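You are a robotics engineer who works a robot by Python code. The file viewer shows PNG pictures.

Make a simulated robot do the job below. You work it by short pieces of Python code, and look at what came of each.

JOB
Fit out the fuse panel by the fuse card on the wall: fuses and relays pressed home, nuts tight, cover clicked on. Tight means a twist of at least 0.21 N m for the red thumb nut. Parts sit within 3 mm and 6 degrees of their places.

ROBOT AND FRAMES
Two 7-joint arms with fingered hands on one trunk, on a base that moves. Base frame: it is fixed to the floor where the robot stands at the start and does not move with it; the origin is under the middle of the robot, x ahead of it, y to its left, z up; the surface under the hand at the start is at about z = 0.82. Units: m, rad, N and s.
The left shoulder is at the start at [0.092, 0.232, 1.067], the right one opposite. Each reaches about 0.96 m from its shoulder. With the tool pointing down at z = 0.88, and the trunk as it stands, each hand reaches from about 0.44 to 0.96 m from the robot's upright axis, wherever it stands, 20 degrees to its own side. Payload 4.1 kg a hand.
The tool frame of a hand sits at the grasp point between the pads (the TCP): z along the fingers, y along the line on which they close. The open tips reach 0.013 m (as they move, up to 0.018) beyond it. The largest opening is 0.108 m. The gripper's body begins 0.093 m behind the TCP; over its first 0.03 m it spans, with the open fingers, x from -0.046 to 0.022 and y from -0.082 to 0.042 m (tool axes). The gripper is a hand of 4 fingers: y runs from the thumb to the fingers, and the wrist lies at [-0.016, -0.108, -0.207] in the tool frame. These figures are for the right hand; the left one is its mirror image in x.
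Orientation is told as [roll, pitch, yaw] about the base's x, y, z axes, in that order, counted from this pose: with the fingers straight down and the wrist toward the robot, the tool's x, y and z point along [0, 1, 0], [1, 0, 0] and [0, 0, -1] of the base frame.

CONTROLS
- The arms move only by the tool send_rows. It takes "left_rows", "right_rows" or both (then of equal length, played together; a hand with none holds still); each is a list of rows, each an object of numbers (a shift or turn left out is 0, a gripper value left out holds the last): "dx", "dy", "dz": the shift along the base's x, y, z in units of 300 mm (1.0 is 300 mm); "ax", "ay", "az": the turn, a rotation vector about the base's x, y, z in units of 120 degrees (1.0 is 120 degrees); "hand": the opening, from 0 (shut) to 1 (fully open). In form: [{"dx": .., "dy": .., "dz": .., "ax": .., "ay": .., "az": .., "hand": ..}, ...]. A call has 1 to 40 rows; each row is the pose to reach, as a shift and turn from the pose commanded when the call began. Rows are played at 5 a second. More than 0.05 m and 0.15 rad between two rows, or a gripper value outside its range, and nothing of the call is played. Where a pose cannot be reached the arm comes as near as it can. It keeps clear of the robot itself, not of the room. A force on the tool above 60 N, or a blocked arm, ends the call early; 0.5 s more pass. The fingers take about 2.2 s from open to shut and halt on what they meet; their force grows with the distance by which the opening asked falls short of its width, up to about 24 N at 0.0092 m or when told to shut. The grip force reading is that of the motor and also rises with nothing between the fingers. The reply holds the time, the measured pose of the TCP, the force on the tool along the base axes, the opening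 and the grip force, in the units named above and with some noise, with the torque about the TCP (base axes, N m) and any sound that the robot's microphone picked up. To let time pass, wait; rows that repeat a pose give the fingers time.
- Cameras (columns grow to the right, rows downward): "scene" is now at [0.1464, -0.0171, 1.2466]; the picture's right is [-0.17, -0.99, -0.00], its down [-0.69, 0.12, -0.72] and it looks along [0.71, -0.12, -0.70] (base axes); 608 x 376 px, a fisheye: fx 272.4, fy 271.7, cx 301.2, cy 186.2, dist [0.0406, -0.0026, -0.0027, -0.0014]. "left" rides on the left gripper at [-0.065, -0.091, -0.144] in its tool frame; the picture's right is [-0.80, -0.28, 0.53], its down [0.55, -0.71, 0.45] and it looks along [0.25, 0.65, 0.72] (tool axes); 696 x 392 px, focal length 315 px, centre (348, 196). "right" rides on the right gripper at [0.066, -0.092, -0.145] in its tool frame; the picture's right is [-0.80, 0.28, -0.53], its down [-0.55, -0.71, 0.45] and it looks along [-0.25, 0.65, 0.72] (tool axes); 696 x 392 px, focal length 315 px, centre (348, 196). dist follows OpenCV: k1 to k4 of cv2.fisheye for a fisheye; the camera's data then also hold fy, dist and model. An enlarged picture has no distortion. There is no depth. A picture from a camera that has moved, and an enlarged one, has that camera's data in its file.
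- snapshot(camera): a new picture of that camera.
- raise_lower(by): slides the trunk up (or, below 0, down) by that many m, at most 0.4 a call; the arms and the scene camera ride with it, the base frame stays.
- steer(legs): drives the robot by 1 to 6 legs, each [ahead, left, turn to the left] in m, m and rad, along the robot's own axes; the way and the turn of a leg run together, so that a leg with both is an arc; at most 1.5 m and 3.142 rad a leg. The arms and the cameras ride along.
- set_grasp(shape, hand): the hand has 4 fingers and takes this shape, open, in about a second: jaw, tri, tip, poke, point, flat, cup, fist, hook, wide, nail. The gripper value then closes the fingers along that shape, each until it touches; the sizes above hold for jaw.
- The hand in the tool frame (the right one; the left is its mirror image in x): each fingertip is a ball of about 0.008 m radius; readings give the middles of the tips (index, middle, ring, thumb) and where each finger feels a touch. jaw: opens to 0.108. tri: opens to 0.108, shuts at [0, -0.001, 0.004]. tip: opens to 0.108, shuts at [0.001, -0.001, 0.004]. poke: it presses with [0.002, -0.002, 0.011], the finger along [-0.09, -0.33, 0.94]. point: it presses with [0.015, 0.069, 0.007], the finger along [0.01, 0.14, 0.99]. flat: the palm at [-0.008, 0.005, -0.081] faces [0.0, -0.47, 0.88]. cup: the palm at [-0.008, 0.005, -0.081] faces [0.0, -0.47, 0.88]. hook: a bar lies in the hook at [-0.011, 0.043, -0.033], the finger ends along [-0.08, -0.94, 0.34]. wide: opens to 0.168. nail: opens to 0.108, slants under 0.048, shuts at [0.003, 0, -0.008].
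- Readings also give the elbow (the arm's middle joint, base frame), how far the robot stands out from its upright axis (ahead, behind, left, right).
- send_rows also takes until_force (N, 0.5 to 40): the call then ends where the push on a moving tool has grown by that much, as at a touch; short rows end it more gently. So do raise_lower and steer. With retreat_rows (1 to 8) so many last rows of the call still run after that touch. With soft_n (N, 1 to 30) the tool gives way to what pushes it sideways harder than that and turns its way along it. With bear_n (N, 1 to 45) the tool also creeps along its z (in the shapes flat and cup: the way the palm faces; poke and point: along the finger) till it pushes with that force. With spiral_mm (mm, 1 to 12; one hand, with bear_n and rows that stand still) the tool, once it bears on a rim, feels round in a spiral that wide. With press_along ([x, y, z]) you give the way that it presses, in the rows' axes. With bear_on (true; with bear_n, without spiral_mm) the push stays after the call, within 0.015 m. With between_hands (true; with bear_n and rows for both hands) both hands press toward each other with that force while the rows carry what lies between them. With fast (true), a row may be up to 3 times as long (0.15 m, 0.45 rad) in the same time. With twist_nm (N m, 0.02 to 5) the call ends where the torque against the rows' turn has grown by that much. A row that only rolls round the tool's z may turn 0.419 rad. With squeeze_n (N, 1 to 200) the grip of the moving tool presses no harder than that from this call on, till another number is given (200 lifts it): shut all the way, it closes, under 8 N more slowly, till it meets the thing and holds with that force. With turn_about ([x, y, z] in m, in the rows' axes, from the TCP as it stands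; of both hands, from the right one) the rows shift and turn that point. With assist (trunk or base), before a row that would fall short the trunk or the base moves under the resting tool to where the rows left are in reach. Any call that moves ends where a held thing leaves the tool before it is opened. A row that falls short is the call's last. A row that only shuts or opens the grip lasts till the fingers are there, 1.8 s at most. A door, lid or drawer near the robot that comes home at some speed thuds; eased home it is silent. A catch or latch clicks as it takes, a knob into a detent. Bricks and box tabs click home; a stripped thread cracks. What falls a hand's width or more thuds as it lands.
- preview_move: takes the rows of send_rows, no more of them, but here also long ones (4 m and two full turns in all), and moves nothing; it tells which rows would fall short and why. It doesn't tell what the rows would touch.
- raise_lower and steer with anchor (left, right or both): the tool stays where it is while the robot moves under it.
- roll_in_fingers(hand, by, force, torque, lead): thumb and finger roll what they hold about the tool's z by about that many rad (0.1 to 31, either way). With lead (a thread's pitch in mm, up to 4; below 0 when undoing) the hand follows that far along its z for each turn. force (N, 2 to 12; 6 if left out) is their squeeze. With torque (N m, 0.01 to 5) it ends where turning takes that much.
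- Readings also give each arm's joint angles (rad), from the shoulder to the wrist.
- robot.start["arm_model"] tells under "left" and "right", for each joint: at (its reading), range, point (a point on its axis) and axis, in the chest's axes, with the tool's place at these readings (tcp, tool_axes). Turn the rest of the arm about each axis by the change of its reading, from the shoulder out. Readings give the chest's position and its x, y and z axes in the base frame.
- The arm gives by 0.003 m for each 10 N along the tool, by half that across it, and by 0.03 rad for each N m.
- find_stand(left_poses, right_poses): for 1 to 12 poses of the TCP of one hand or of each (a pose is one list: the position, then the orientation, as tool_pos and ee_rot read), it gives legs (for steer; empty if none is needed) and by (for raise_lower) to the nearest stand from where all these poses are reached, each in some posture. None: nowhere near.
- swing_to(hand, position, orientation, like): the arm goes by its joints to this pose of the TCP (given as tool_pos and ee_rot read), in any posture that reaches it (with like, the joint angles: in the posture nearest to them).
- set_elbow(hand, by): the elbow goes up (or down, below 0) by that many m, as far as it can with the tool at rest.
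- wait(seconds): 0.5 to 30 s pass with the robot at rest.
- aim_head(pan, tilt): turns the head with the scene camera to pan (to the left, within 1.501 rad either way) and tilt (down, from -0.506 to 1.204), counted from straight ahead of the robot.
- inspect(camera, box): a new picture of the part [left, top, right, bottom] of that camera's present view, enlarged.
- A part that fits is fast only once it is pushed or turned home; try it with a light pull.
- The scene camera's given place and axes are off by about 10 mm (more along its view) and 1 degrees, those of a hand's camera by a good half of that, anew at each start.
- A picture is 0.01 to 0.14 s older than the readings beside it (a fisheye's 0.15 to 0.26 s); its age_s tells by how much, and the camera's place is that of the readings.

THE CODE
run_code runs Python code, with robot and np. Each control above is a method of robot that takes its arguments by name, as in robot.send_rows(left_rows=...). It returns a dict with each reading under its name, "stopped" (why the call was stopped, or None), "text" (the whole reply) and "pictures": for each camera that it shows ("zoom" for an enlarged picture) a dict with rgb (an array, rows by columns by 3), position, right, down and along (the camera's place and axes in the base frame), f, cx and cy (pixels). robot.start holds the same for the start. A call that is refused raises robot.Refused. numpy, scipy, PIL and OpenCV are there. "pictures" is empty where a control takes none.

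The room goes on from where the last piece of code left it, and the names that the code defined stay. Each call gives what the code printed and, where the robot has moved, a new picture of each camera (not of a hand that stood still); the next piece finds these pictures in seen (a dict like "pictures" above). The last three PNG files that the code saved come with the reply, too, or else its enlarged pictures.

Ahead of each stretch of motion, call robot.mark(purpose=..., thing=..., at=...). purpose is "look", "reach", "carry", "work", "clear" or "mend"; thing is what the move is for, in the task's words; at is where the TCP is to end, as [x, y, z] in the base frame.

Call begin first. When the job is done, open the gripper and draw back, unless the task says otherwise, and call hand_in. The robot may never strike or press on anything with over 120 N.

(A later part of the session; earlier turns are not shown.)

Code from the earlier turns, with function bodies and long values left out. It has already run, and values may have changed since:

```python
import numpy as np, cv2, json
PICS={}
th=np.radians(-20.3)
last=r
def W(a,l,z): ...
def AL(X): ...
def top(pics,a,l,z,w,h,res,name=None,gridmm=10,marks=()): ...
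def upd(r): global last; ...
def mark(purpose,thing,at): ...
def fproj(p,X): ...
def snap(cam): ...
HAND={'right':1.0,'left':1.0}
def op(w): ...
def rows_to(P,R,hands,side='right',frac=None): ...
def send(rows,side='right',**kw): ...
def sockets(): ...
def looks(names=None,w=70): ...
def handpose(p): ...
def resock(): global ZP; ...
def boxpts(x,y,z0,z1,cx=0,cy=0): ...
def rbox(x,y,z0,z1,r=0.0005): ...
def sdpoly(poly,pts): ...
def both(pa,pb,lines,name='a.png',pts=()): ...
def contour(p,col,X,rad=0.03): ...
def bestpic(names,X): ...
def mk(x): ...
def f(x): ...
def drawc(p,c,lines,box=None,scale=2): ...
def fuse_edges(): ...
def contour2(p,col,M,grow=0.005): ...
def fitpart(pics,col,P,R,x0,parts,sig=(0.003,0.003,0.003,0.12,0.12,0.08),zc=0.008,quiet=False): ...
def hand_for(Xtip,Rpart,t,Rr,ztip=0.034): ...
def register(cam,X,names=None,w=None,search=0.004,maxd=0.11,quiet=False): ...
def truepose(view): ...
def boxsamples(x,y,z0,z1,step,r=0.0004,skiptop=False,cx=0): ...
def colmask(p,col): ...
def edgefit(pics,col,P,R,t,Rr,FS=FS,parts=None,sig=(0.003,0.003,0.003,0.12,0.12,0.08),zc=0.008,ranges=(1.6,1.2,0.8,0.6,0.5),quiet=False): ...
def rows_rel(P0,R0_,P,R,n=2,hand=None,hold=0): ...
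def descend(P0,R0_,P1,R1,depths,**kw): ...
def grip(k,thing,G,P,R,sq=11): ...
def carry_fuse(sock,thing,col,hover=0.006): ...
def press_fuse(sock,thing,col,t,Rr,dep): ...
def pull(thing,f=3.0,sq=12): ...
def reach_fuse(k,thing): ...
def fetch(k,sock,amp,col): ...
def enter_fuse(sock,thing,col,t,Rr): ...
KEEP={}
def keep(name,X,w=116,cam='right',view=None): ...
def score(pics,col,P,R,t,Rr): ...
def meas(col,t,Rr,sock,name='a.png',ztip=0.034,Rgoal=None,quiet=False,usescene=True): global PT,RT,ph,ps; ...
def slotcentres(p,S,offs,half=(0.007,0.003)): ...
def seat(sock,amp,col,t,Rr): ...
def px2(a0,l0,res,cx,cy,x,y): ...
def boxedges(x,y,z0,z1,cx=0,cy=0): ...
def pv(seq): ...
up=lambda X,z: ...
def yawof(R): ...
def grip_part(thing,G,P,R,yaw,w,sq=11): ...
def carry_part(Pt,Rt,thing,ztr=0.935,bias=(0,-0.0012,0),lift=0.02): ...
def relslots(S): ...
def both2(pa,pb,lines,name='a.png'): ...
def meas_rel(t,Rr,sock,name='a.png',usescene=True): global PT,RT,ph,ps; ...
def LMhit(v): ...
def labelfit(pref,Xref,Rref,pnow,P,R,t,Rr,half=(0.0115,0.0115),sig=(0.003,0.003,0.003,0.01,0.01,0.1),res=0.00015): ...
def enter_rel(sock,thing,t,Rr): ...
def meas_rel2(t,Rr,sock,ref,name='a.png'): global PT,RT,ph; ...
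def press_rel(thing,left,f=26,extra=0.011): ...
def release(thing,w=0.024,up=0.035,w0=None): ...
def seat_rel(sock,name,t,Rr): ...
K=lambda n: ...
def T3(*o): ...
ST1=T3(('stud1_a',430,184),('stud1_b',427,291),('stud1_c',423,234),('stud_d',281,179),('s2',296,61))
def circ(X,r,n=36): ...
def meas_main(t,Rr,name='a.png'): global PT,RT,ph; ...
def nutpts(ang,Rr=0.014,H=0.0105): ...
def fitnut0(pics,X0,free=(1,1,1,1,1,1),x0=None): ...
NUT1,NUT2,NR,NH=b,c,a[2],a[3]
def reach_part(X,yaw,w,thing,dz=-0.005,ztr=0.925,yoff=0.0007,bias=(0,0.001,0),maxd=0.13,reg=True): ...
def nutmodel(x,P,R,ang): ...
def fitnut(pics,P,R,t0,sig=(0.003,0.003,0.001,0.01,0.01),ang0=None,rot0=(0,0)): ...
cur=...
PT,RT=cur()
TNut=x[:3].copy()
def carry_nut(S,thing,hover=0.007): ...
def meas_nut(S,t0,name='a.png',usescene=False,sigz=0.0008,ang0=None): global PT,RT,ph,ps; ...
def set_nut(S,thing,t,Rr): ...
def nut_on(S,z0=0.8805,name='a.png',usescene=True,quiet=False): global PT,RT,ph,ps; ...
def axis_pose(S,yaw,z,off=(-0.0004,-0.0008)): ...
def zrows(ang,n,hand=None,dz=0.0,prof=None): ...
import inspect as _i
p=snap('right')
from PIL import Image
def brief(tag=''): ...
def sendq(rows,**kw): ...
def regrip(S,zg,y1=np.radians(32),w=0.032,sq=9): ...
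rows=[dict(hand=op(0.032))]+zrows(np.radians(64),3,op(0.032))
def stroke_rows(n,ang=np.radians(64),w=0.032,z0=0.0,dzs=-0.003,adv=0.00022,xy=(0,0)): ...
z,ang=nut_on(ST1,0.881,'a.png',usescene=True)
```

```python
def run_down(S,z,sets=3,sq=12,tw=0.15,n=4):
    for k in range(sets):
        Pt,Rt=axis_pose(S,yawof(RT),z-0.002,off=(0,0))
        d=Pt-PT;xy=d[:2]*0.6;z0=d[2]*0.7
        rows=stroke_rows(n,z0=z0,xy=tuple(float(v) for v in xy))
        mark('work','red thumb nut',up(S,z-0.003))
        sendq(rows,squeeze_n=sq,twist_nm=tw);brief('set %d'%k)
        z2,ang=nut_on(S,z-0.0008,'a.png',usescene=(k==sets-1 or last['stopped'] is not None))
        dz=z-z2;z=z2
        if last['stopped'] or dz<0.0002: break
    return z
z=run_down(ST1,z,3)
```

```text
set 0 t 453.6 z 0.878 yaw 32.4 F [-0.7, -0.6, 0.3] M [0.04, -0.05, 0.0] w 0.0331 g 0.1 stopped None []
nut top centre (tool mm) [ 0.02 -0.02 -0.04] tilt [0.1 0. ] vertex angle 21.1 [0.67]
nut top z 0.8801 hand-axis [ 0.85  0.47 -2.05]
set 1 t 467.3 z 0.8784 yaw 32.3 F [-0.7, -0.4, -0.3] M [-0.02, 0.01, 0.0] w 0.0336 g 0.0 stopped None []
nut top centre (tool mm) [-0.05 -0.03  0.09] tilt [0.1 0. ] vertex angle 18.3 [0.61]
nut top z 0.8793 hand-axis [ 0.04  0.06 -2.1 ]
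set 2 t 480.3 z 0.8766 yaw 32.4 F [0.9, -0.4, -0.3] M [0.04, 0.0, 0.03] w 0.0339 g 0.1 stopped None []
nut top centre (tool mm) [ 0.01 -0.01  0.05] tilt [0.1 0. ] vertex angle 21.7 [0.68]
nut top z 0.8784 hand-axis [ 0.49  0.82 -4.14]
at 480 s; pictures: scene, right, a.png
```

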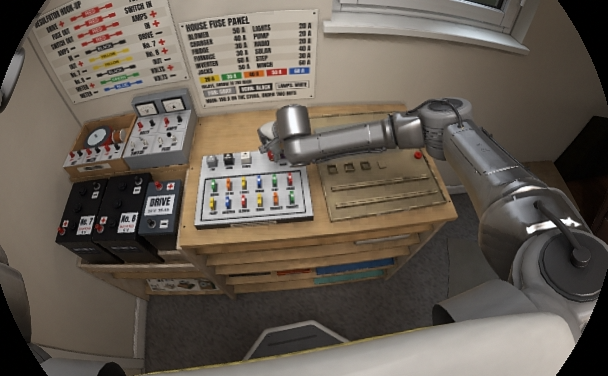

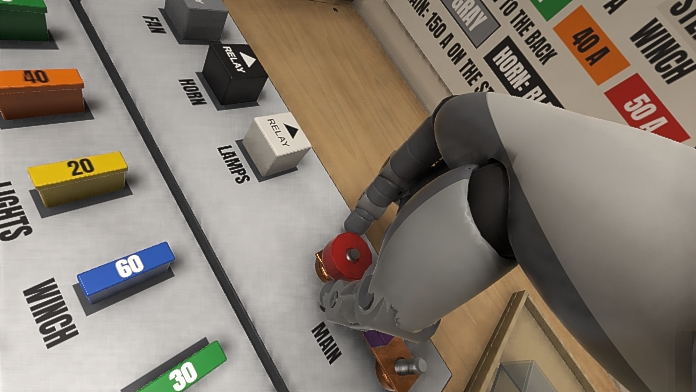

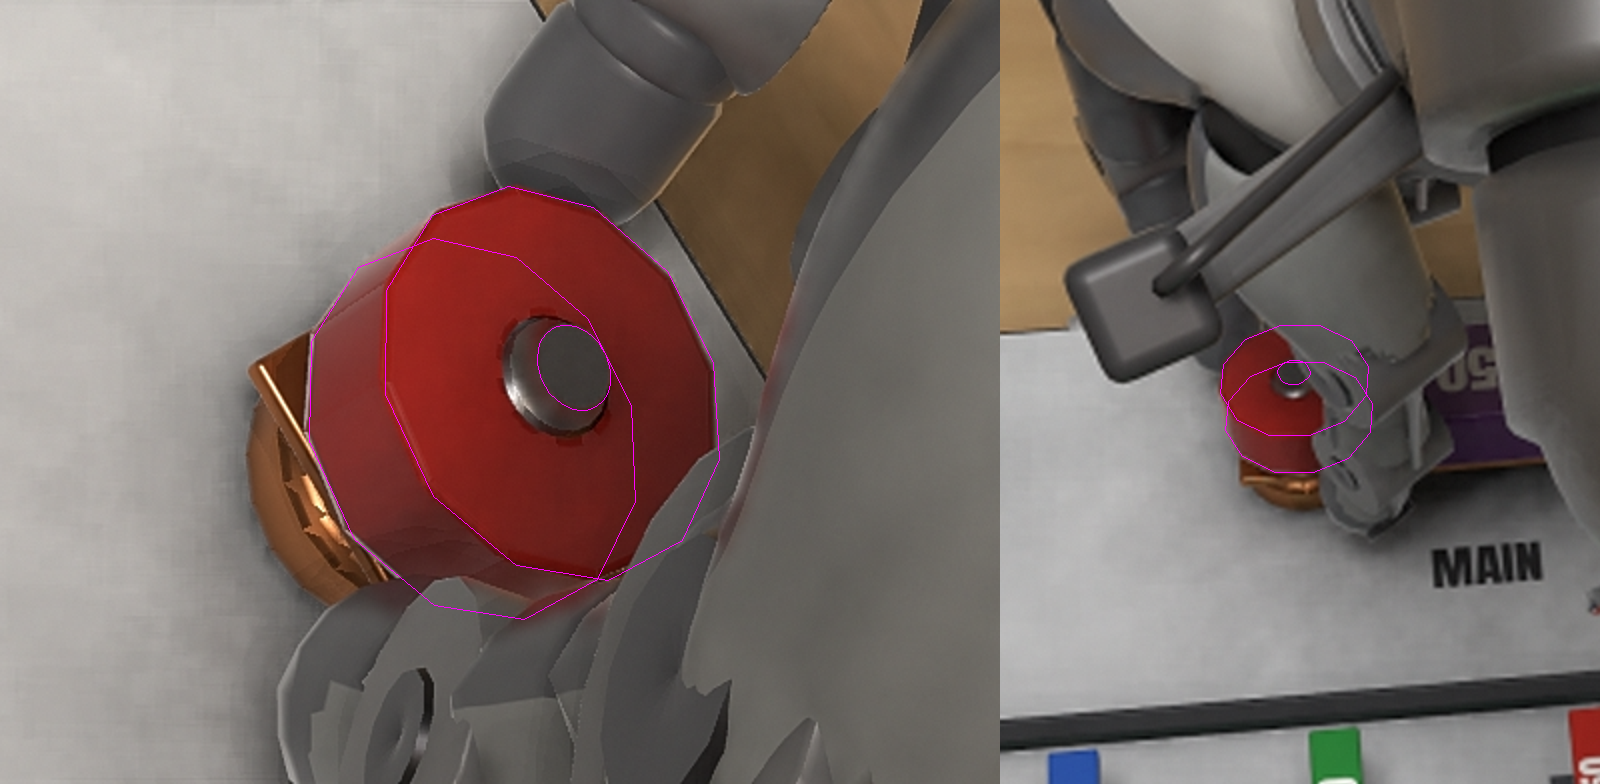

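```python
z=run_down(ST1,z,3,sq=14,tw=0.15);print(last['text'])
```

```text
set 0 t 494.4 z 0.8766 yaw 32.2 F [0.0, 0.0, 0.4] M [-0.03, -0.01, 0.0] w 0.031 g 0.1 stopped None []
nut top centre (tool mm) [ 0.   -0.03 -0.04] tilt [ 0.1 -0. ] vertex angle 20.7 [0.63]
nut top z 0.8777 hand-axis [-0.43  0.32 -4.59]
set 1 t 499.6 z 0.8765 yaw -6.2 F [6.0, 9.5, -1.5] M [-0.02, -0.03, -0.07] w 0.0228 g 0.0 stopped stopped in row 13 (right hand): the torque grew by the amount asked; the commanded pose is now the measured one []
nut top centre (tool mm) [ 0.07  0.09 -0.32] tilt [0.1 0.1] vertex angle 16.9 [0.67]
nut top z 0.8772 hand-axis [ 0.04  0.88 -4.92]
t: 499.6
left_tool_pos: [0.6694, 0.1246, 1.4355]
left_ee_rot: [0.002, 0.001, -0.243]
left_ft_force: [-0.6, 0.2, 0.4]
left_moment: [0.06, -0.04, 0.02]
left_gripper_width: 0.1075
left_grip_force: 0.1
left_shape: jaw
left_fingertips: [[-0.0085, 0.061, 0.0035], [0.0096, 0.0628, 0.0045], [0.0287, 0.0629, -0.0005], [0.0076, -0.0609, 0.0024]]
left_joint angles: [1.716, 0.721, -0.848, 1.628, 1.216, -1.838, 1.147]
left_elbow: [0.4963, 0.4428, 1.4547]
right_tool_pos: [0.6545, 0.007, 0.8765]
right_ee_rot: [0.012, 0.006, -0.462]
right_ft_force: [6.0, 9.5, -1.5]
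right_moment: [-0.02, -0.03, -0.07]
right_gripper_width: 0.0228
right_grip_force: 0.0
right_shape: tip
right_fingertips: [[0.0018, 0.0197, 0.0035], [-0.0097, -0.0038, -0.0584], [-0.0273, -0.0078, -0.0666], [-0.0004, -0.0178, 0.0033]]
right_touch: [[-0.0004, 0.0145, 0.0038], -, -, [-0.0045, -0.0107, 0.0011]]
right_joint angles: [1.016, 0.478, -1.417, 1.504, 0.438, -1.286, 1.686]
right_elbow: [0.3087, -0.1975, 1.1521]
right joints allow a turn about the tool's z of: [1.396, -1.222]
trunk travel left (down, up): [-0.829, 0.111]
robot x, y, heading: [-0.0148, 0.2241, -0.245]
stands out: [0.769, 0.289, 0.416, 0.401]
chest position: [-0.0087, 0.2216, 1.321]
chest axes: [[0.9704, -0.2413, -0.005], [0.2413, 0.9705, 0.0003], [0.0047, -0.0015, 1.0]]
head pan, tilt: [-0.218, 0.981]
stopped in row 13 (right hand): the torque grew by the amount asked; the commanded pose is now the measured one
at 500 s; pictures: scene, right, a.png
```

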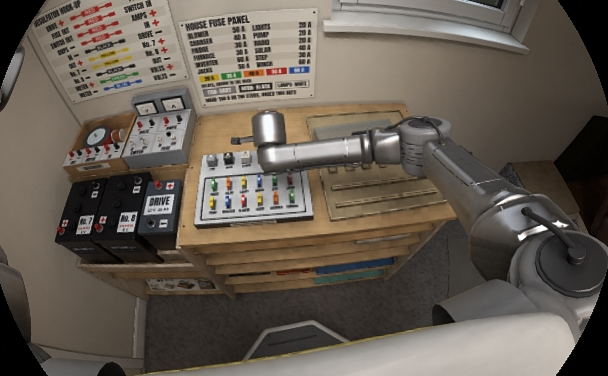

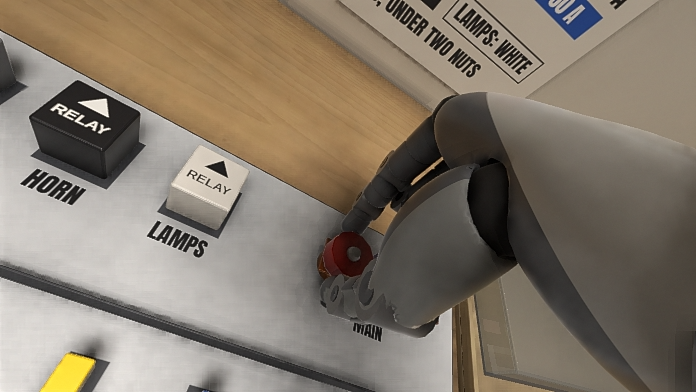

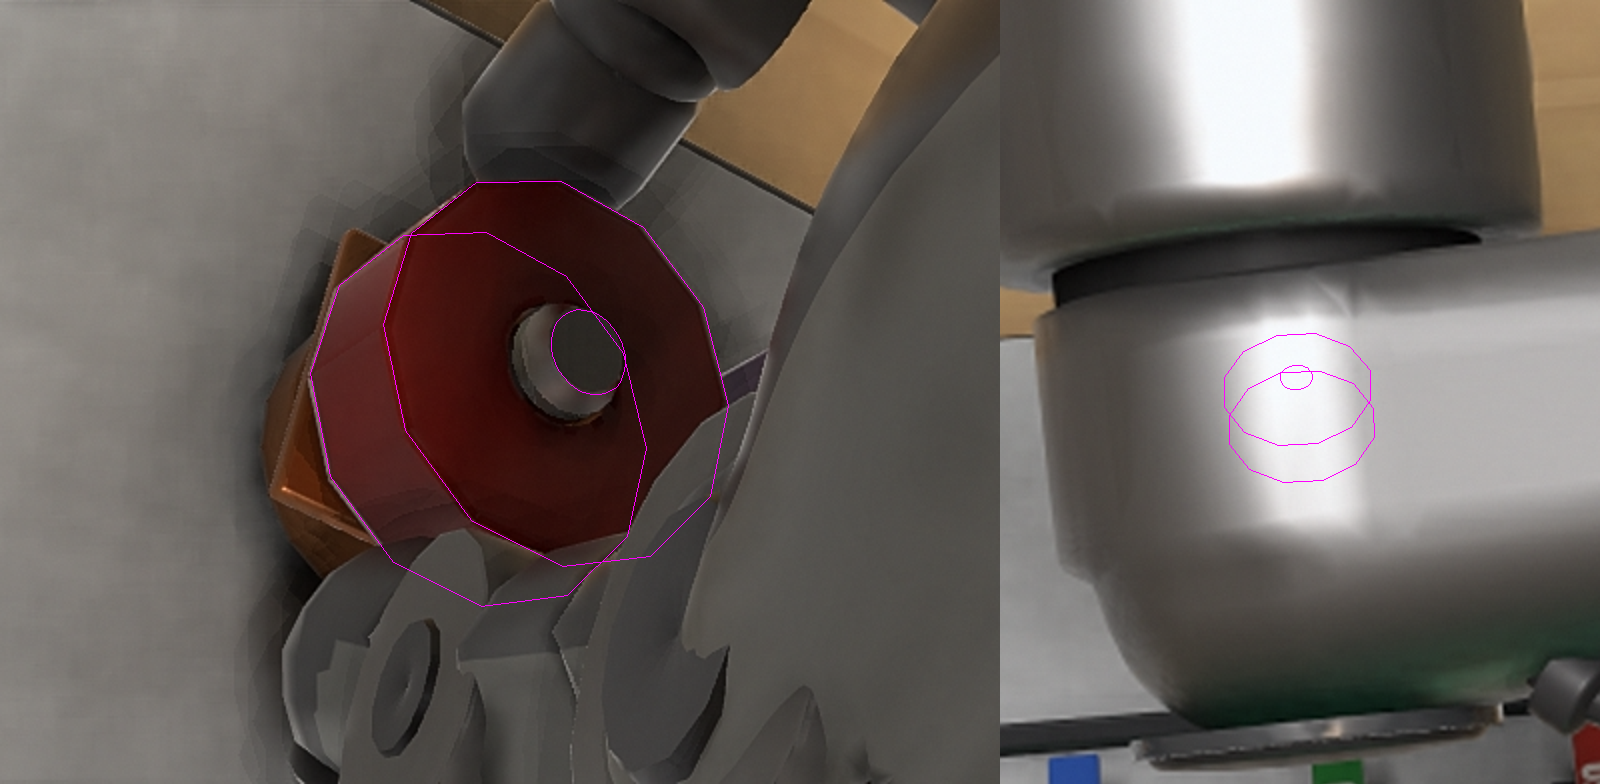

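```python
r=robot.snapshot(camera='right');print(r['text']);print(r.keys())
P,R=cur();print(AL(P-ST1)*1000,np.degrees(yawof(R)))
```

```text
taken
dict_keys(['stopped', 'text', 'taken', 'pictures'])
[ 0.5638 -0.167  -4.6955] -6.252475323471528
at 500 s; pictures: none, as the robot has not moved
```

```python
mark('work','red thumb nut',up(ST1,0.8755))
d=W(0,0.001,0)
rr=dict(dx=float(d[0]/0.3),dy=float(d[1]/0.3),hand=0.0)
sendq([rr]*3,squeeze_n=18);brief('grip');print(last['right_tool_pos'],last['right_fingertips'],[l for l in last['text'].split('\n') if 'touch' in l or 'mean' in l])
z,ang=nut_on(ST1,z,'a.png',usescene=False)
```

```text
grip t 501.7 z 0.8747 yaw -6.1 F [-0.5, -0.2, -0.2] M [-0.01, 0.01, 0.08] w 0.0211 g 17.8 stopped None []
[0.6547, 0.0023, 0.8747] [[-0.0003, 0.0184, 0.0044], [-0.0095, -0.0036, -0.0602], [-0.0274, -0.006, -0.0688], [-0.001, -0.0186, 0.0025]] ['left_mean force: [0.06, -0.02, -0.07]', 'right_mean force: [0.11, -0.4, 0.25]', 'right_touch: [[-0.0011, 0.0144, 0.0044], -, -, [-0.001, -0.0135, 0.0029]]']
nut top centre (tool mm) [0.09 0.09 0.08] tilt [0.1 0.1] vertex angle 17.2 [0.54]
nut top z 0.8771 hand-axis [ 0.63  2.25 -5.45]
at 502 s; pictures: scene, right, a.png
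```

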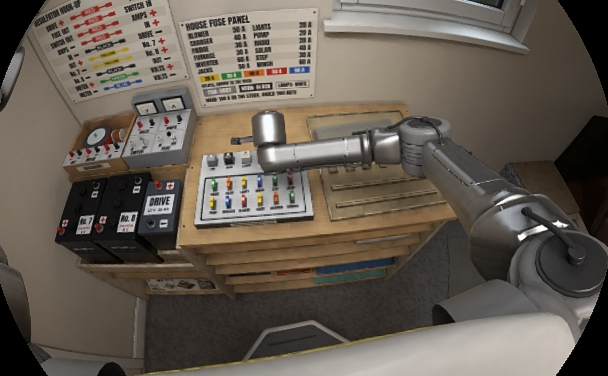

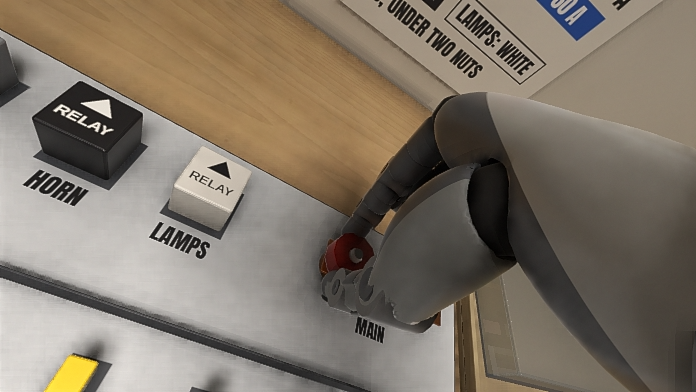

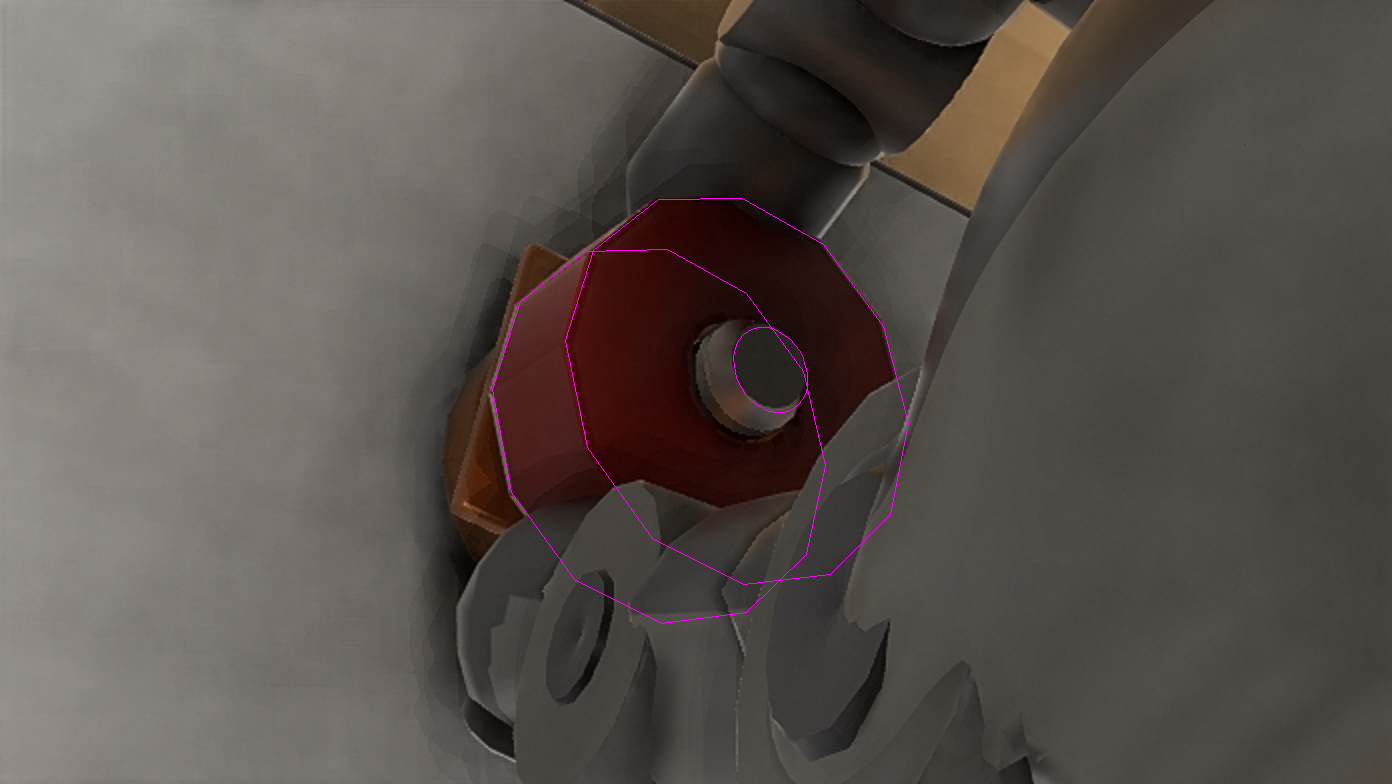

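```python
mark('work','red thumb nut',up(ST1,0.8748))
sendq(zrows(np.radians(-24),12,0.0,dz=-0.0006),squeeze_n=18,twist_nm=0.24);brief('twist');print([l for l in last['text'].split('\n') if 'right_' in l])
z,ang=nut_on(ST1,z,'a.png',usescene=False)
```

```text
twist t 506.3 z 0.8736 yaw -30.0 F [8.7, 2.2, 0.6] M [0.0, -0.06, 0.22] w 0.0185 g 18.1 stopped None []
['right_tool_pos: [0.6573, 0.0039, 0.8736]', 'right_ee_rot: [0.01, 0.0, -0.878]', 'right_ft_force: [8.7, 2.2, 0.6]', 'right_moment: [0.0, -0.06, 0.22]', 'right_gripper_width: 0.0185', 'right_grip_force: 18.1', 'right_shape: tip', 'right_fingertips: [[0.0011, 0.0147, 0.0032], [-0.0093, -0.0019, -0.0636], [-0.0283, -0.0044, -0.0712], [0.0009, -0.0148, 0.0022]]', 'right_touch: [[0.0, 0.0143, 0.0043], -, -, [-0.0008, -0.0098, 0.002]]', 'right_joint angles: [1.005, 0.346, -1.344, 1.374, 0.456, -1.553, 1.95]', 'right_elbow: [0.3179, -0.152, 1.1381]']
nut top centre (tool mm) [-0.01 -0.02  0.29] tilt [-0. -0.] vertex angle 17.3 [0.32]
nut top z 0.8768 hand-axis [ 0.72  4.94 -5.26]
at 506 s; pictures: scene, right, a.png
```

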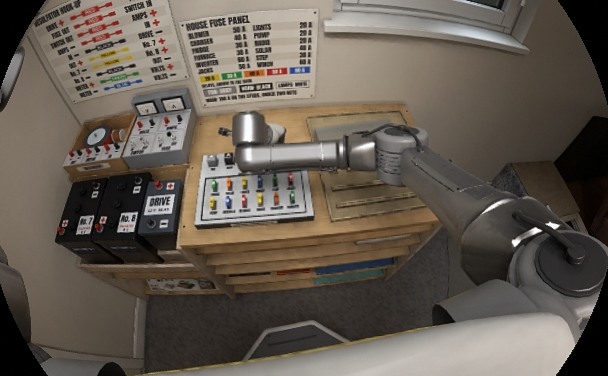

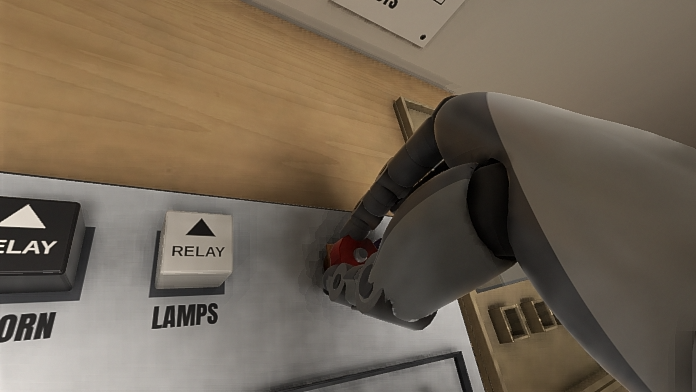

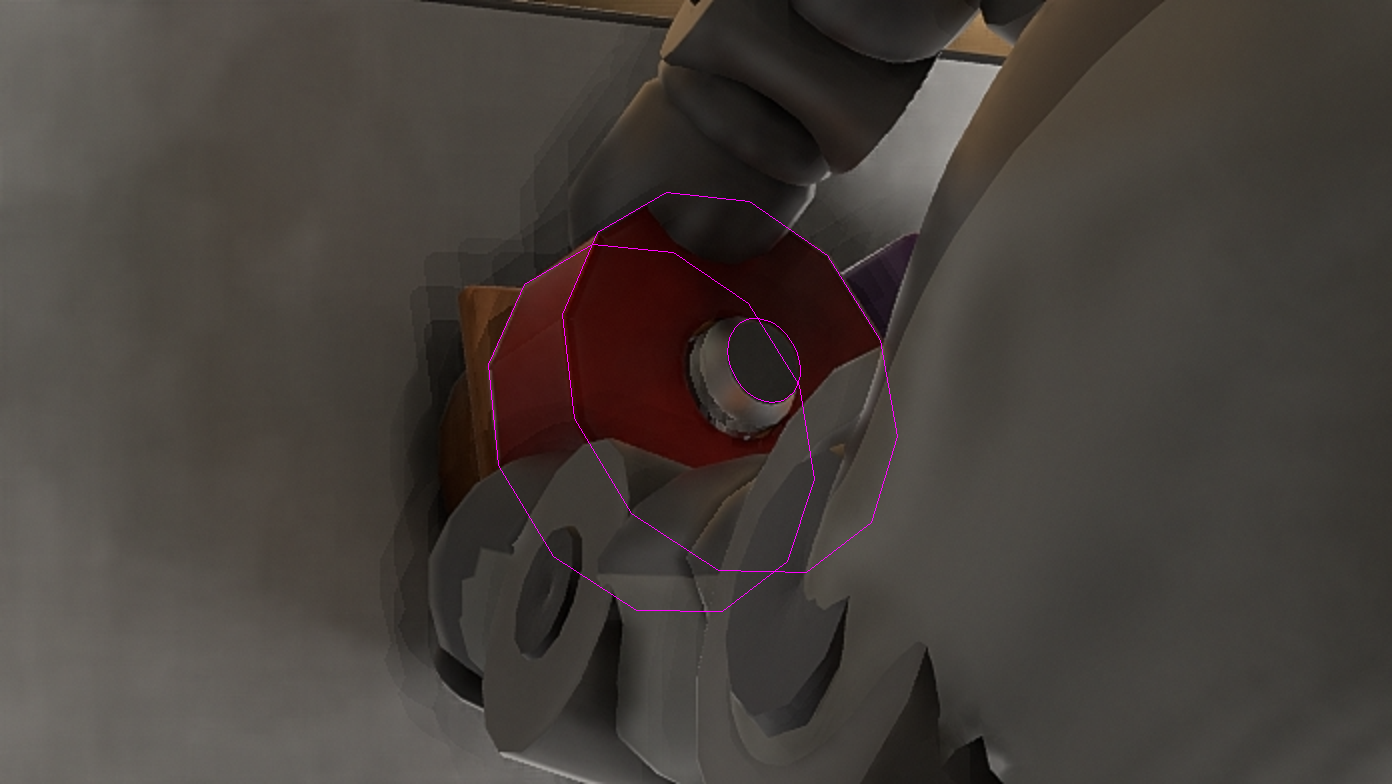

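```python
mark('work','red thumb nut',up(ST1,0.8748))
Pt,Rt=axis_pose(ST1,np.radians(18),0.8748)
# the side load of about 9 N bends the arm by about 1.5 mm; it springs back as the fingers open
Fb=np.array(last['right_ft_force'])*[1,1,0];P0=PT-Fb*0.0002
d=Pt-P0;a=np.radians(18)-yawof(RT);print(d*1000)
rows=[dict(hand=op(0.033))]
for s in (1/3,2/3,1): rows.append(dict(dx=float(d[0]*s/0.3),dy=float(d[1]*s/0.3),dz=float(d[2]*s/0.3),az=float(a*s/np.radians(120)),hand=op(0.033)))
sendq(rows);brief('back');print(last['right_tool_pos'],last['right_fingertips'])
z,ang=nut_on(ST1,0.877,'a.png',usescene=False)
```

```text
[ 0.1692 -3.5798  0.0247]
back t 509.6 z 0.8753 yaw 17.8 F [-0.2, 0.3, -0.2] M [-0.03, -0.01, -0.03] w 0.0336 g 0.1 stopped None []
[0.6538, -0.0002, 0.8753] [[0.0001, 0.0244, 0.005], [-0.0088, -0.0043, -0.0519], [-0.0273, -0.0079, -0.0592], [-0.002, -0.0244, 0.0026]]
nut top centre (tool mm) [ 0.11  0.07 -0.5 ] tilt [0.1 0. ] vertex angle 16.2 [0.66]
nut top z 0.8775 hand-axis [ 1.29 -0.31 -4.59]
at 510 s; pictures: scene, right, a.png
```

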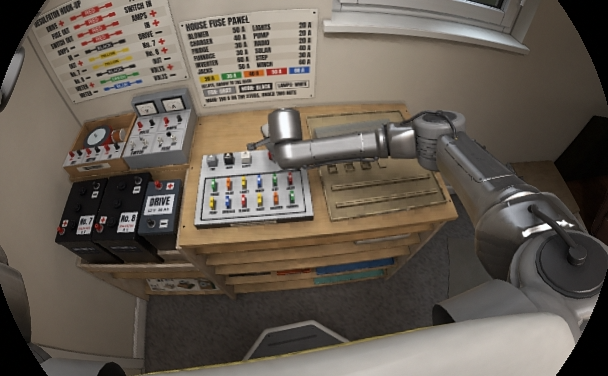

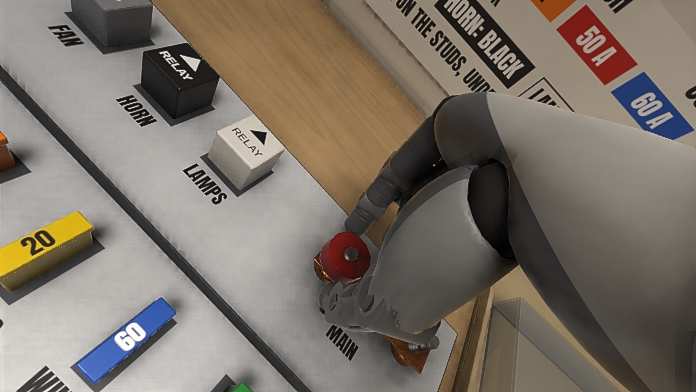

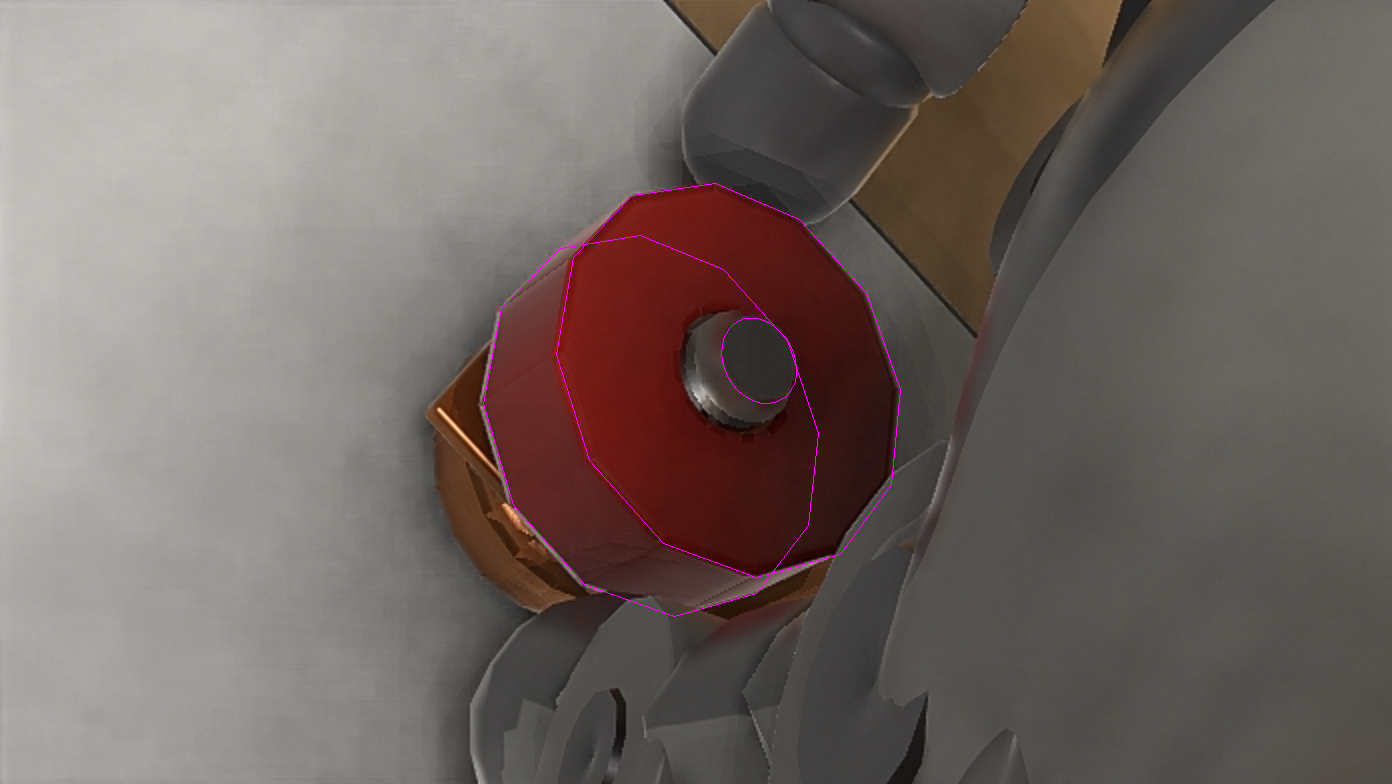

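```python
mark('work','red thumb nut',up(ST1,0.8750))
d=RT@np.array([0.0008,-0.0007,0.0003])
rr=dict(dx=float(d[0]/0.3),dy=float(d[1]/0.3),dz=float(d[2]/0.3))
sendq([dict(rr,hand=op(0.029)),dict(rr,hand=0.0)],squeeze_n=200);brief('grip');print(last['right_fingertips'])
z,ang=nut_on(ST1,0.877,'b.png',usescene=False)
sendq(zrows(np.radians(-40),12,0.0,dz=-0.001),twist_nm=0.28);brief('twist');print([l for l in last['text'].split('\n') if 'right_' in l])
z,ang=nut_on(ST1,z,'a.png',usescene=False)
```

```text
grip t 510.9 z 0.8725 yaw 17.4 F [-0.3, -0.4, 0.3] M [0.01, -0.05, -0.01] w 0.023 g 23.8 stopped None []
[[-0.0001, 0.0165, 0.0041], [-0.0096, -0.0037, -0.0566], [-0.0267, -0.0069, -0.0648], [-0.0013, -0.0191, 0.002]]
nut top centre (tool mm) [ 0.02  0.04 -0.25] tilt [0.1 0. ] vertex angle 15.1 [0.51]
nut top z 0.8772 hand-axis [ 1.57 -0.45 -6.58]
twist t 513.4 z 0.8744 yaw 0.4 F [1.0, -0.5, -0.7] M [-0.02, -0.02, 0.19] w 0.0213 g 23.9 stopped stopped in row 6 (right hand): the torque grew by the amount asked; the commanded pose is now the measured one []
['right_tool_pos: [0.6549, 0.0006, 0.8744]', 'right_ee_rot: [0.013, 0.003, -0.347]', 'right_ft_force: [1.0, -0.5, -0.7]', 'right_moment: [-0.02, -0.02, 0.19]', 'right_gripper_width: 0.0213', 'right_grip_force: 23.9', 'right_shape: tip', 'right_fingertips: [[0.0003, 0.0159, 0.0049], [-0.0095, -0.0018, -0.0641], [-0.0273, -0.0043, -0.071], [-0.0006, -0.0191, 0.0032]]', 'right_touch: [[0.0018, 0.0118, 0.0034], -, -, [0.0, -0.0145, 0.0033]]', 'right_joint angles: [1.002, 0.511, -1.412, 1.515, 0.428, -1.194, 1.587]', 'right_elbow: [0.3041, -0.2114, 1.1556]']
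nut top centre (tool mm) [0.12 0.09 0.02] tilt [0.1 0. ] vertex angle 17.1 [0.55]
nut top z 0.8772 hand-axis [ 1.63  0.6  -6.03]
at 513 s; pictures: scene, right, b.png, a.png
```

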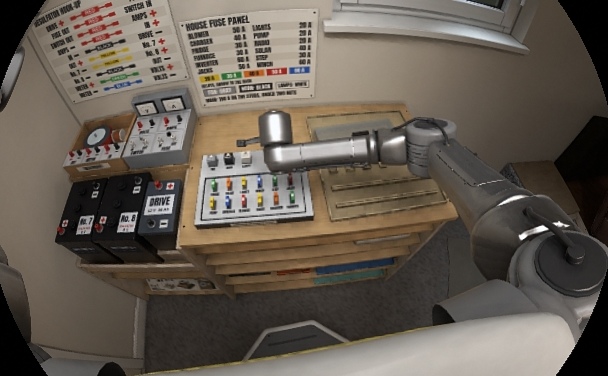

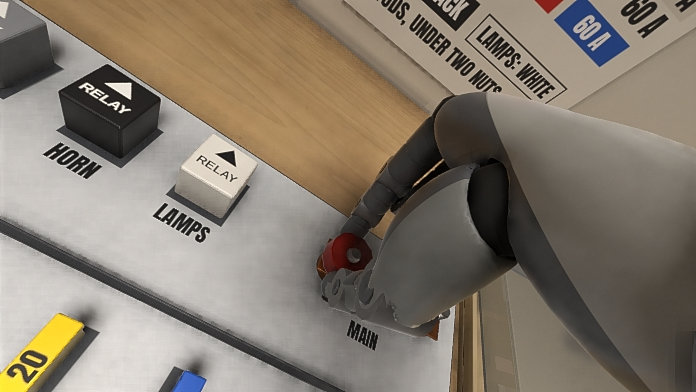

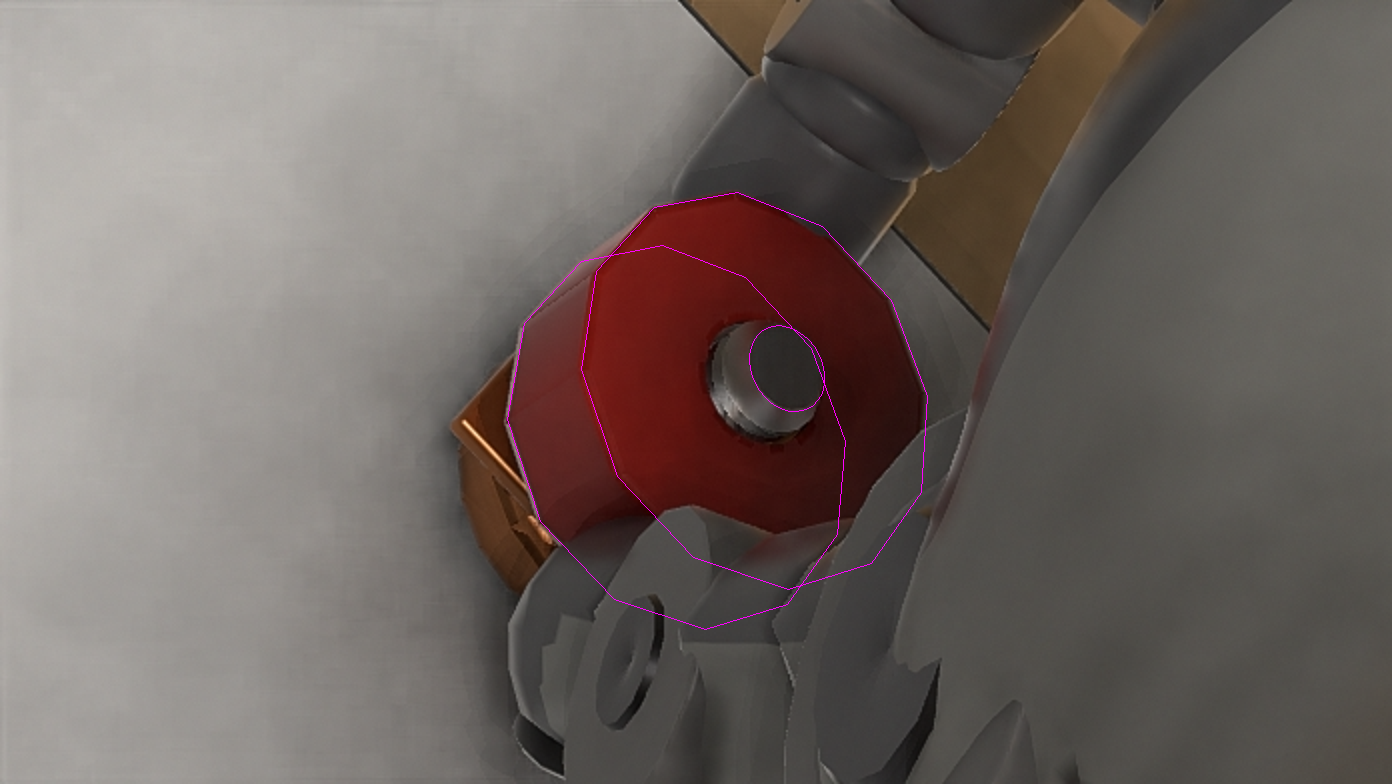

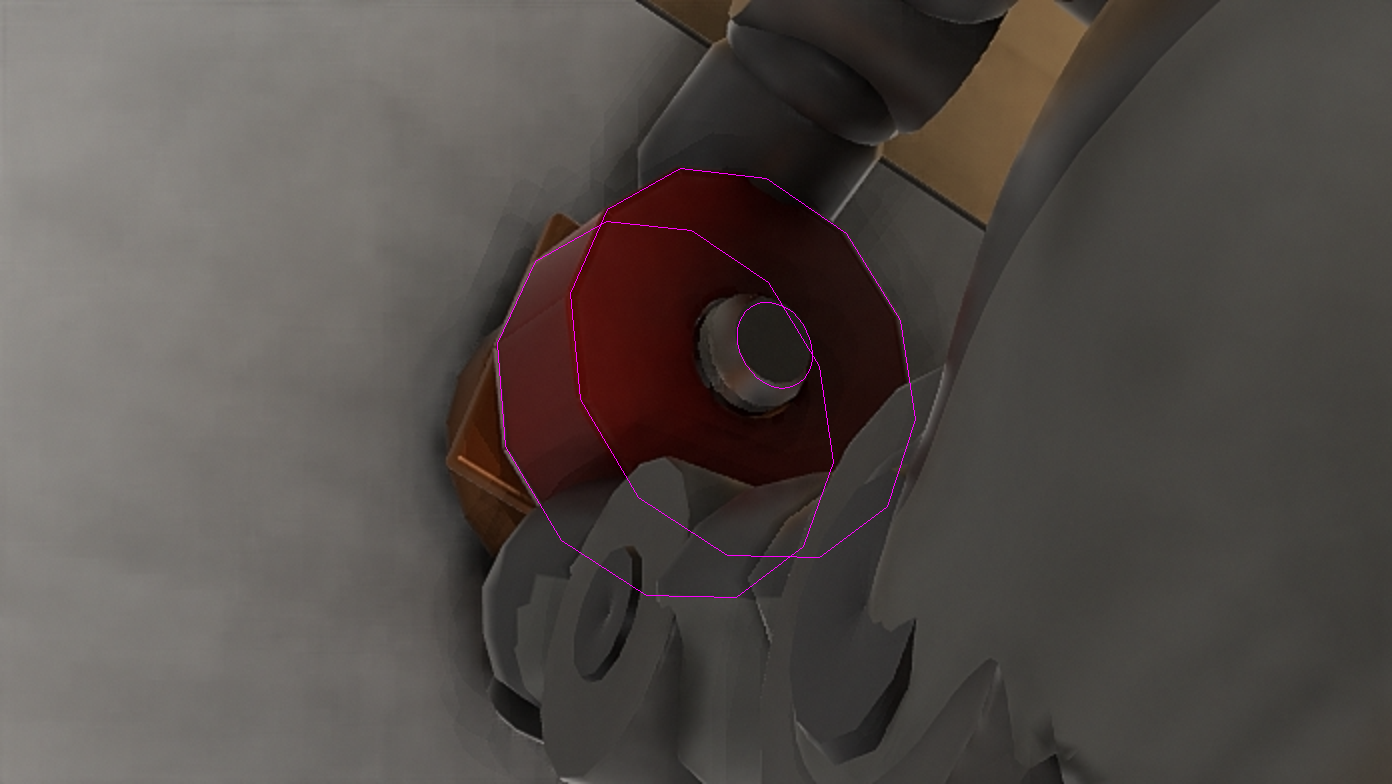

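```python
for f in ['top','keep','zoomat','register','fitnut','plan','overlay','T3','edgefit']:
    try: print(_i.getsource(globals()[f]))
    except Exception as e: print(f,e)
print(list(KEEP.keys()),list(PICS.keys()));print(NUT2,AL(NUT2[0]),TNut)
```

```text
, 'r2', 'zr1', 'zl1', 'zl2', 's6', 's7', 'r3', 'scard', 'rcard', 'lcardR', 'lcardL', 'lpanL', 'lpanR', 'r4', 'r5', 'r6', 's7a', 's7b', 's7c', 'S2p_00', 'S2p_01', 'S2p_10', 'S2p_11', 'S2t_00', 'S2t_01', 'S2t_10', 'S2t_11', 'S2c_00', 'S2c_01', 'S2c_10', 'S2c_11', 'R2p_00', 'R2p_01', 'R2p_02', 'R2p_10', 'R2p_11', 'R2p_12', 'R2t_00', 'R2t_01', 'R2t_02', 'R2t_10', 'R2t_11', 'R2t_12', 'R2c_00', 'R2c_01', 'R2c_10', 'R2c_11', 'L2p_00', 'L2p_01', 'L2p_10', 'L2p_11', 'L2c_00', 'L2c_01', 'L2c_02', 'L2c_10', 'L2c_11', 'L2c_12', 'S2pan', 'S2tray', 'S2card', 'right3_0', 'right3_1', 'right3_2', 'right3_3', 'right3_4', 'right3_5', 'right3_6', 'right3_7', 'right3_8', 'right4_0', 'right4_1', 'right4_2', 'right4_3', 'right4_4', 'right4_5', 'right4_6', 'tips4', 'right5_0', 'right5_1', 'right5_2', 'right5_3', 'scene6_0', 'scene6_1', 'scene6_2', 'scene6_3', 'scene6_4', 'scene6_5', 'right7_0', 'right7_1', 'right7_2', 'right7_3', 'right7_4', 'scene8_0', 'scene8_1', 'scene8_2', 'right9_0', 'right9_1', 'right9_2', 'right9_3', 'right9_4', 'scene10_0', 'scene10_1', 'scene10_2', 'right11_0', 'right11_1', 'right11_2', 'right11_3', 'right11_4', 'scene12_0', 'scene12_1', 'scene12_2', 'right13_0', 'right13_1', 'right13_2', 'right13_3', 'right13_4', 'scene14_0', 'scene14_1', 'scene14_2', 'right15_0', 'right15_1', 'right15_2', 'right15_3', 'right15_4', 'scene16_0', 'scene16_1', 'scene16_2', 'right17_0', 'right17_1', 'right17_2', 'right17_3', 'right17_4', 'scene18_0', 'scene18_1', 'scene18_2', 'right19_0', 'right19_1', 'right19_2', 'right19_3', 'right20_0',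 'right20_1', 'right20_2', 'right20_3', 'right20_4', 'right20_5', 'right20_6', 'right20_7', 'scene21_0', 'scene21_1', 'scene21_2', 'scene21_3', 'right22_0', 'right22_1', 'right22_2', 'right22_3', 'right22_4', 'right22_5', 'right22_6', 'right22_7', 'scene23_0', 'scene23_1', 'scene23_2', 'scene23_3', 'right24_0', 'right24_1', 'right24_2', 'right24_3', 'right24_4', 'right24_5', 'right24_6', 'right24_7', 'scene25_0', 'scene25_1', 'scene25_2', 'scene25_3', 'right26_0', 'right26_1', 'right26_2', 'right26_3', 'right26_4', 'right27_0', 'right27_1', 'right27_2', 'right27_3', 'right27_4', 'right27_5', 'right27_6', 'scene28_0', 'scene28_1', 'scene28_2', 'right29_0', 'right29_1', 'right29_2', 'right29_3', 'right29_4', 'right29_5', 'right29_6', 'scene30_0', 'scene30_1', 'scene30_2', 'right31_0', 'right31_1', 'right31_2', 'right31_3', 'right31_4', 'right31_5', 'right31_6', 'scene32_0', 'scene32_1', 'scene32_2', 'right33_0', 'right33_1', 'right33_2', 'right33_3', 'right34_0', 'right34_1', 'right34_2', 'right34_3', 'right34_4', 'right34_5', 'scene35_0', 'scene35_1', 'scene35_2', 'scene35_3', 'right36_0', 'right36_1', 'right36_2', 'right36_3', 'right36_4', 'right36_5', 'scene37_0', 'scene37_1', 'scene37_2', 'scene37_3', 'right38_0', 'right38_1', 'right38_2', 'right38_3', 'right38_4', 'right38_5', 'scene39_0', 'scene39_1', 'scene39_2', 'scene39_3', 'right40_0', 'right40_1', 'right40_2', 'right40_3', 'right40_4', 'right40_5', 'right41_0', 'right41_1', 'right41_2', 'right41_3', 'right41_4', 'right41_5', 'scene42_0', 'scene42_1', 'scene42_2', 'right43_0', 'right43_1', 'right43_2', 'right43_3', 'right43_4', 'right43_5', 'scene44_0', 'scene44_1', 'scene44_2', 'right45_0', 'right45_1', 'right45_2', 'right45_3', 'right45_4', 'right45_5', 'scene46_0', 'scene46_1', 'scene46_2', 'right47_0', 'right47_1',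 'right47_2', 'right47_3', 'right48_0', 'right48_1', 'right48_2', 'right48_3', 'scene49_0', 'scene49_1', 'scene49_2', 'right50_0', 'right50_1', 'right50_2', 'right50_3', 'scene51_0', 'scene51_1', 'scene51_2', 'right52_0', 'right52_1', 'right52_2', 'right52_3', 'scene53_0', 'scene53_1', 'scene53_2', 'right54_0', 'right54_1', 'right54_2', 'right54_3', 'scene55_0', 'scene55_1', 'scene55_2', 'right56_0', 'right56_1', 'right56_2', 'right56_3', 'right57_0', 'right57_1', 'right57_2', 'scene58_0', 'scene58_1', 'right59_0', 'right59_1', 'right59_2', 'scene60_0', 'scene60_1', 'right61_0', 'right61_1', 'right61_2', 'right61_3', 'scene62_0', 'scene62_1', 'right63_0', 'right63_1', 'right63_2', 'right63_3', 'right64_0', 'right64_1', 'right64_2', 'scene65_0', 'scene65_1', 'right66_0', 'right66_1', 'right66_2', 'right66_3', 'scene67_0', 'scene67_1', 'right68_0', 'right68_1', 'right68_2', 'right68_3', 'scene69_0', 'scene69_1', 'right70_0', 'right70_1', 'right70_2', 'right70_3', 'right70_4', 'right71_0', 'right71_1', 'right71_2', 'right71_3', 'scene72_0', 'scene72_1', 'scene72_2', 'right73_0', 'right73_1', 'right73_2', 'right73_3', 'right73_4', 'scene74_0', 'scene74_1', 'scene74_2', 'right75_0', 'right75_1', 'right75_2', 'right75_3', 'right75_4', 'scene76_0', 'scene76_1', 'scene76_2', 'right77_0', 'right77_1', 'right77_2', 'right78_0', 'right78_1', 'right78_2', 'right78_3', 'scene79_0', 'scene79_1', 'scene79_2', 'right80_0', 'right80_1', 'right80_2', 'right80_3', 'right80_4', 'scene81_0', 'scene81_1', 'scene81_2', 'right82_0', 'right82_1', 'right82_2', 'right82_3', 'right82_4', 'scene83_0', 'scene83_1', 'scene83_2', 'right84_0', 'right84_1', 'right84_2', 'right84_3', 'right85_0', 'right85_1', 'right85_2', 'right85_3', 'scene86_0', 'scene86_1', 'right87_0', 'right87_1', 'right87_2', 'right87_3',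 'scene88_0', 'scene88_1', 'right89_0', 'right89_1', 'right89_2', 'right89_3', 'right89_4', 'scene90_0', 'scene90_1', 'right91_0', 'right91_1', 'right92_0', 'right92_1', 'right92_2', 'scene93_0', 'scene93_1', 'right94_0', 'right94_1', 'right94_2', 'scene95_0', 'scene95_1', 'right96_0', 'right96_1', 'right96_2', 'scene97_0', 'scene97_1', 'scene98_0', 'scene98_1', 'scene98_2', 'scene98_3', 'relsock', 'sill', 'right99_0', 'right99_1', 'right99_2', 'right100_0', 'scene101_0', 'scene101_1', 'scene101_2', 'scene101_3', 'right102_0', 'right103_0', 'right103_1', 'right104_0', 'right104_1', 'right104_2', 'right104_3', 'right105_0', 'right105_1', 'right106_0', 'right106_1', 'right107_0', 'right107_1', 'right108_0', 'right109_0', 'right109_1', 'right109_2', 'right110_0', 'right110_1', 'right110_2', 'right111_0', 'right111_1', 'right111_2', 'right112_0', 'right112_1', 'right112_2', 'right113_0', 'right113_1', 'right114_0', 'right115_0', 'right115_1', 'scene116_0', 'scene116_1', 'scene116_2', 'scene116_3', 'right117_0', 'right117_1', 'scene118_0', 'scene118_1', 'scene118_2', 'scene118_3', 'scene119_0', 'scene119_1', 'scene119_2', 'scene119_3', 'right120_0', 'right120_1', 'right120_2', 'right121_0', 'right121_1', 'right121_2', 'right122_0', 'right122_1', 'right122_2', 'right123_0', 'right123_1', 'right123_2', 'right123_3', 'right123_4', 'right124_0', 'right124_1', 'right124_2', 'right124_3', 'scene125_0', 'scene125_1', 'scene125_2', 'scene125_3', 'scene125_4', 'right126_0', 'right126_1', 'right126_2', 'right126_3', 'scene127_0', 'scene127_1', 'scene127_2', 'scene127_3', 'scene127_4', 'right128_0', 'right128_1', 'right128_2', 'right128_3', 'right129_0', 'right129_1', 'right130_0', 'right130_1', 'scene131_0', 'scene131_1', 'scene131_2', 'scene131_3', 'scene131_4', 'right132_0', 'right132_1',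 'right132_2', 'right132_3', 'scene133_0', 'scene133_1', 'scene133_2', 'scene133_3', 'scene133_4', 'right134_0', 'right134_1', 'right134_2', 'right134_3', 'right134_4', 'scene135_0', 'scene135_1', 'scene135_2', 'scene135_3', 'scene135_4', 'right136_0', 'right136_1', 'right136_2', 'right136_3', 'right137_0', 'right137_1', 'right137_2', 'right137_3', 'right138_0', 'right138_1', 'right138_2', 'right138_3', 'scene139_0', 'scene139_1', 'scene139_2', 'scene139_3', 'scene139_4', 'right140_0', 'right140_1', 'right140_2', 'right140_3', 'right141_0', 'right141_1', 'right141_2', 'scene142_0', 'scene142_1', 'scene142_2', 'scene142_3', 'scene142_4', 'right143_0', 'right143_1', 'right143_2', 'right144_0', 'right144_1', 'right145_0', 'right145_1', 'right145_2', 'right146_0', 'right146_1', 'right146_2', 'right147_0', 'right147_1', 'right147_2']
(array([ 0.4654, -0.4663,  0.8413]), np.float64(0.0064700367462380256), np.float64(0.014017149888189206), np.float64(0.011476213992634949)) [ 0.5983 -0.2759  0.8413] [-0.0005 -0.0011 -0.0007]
at 513 s; pictures: none, as the robot has not moved
```

```python
top([KEEP['cov1']],0.62,-0.21,0.832,0.14,0.10,0.00025,'a.png',10,marks=[(0.5983,-0.2759)])
Image.fromarray(KEEP['cov1']['rgb']).save('b.png');print(KEEP['cov1']['cam'],KEEP['cov1']['position'])
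Image.fromarray(KEEP['n2s']['rgb']).save('c.png')
```

```text
scene [0.11   0.1717 1.5082]
at 513 s; pictures: a.png, b.png, c.png
```

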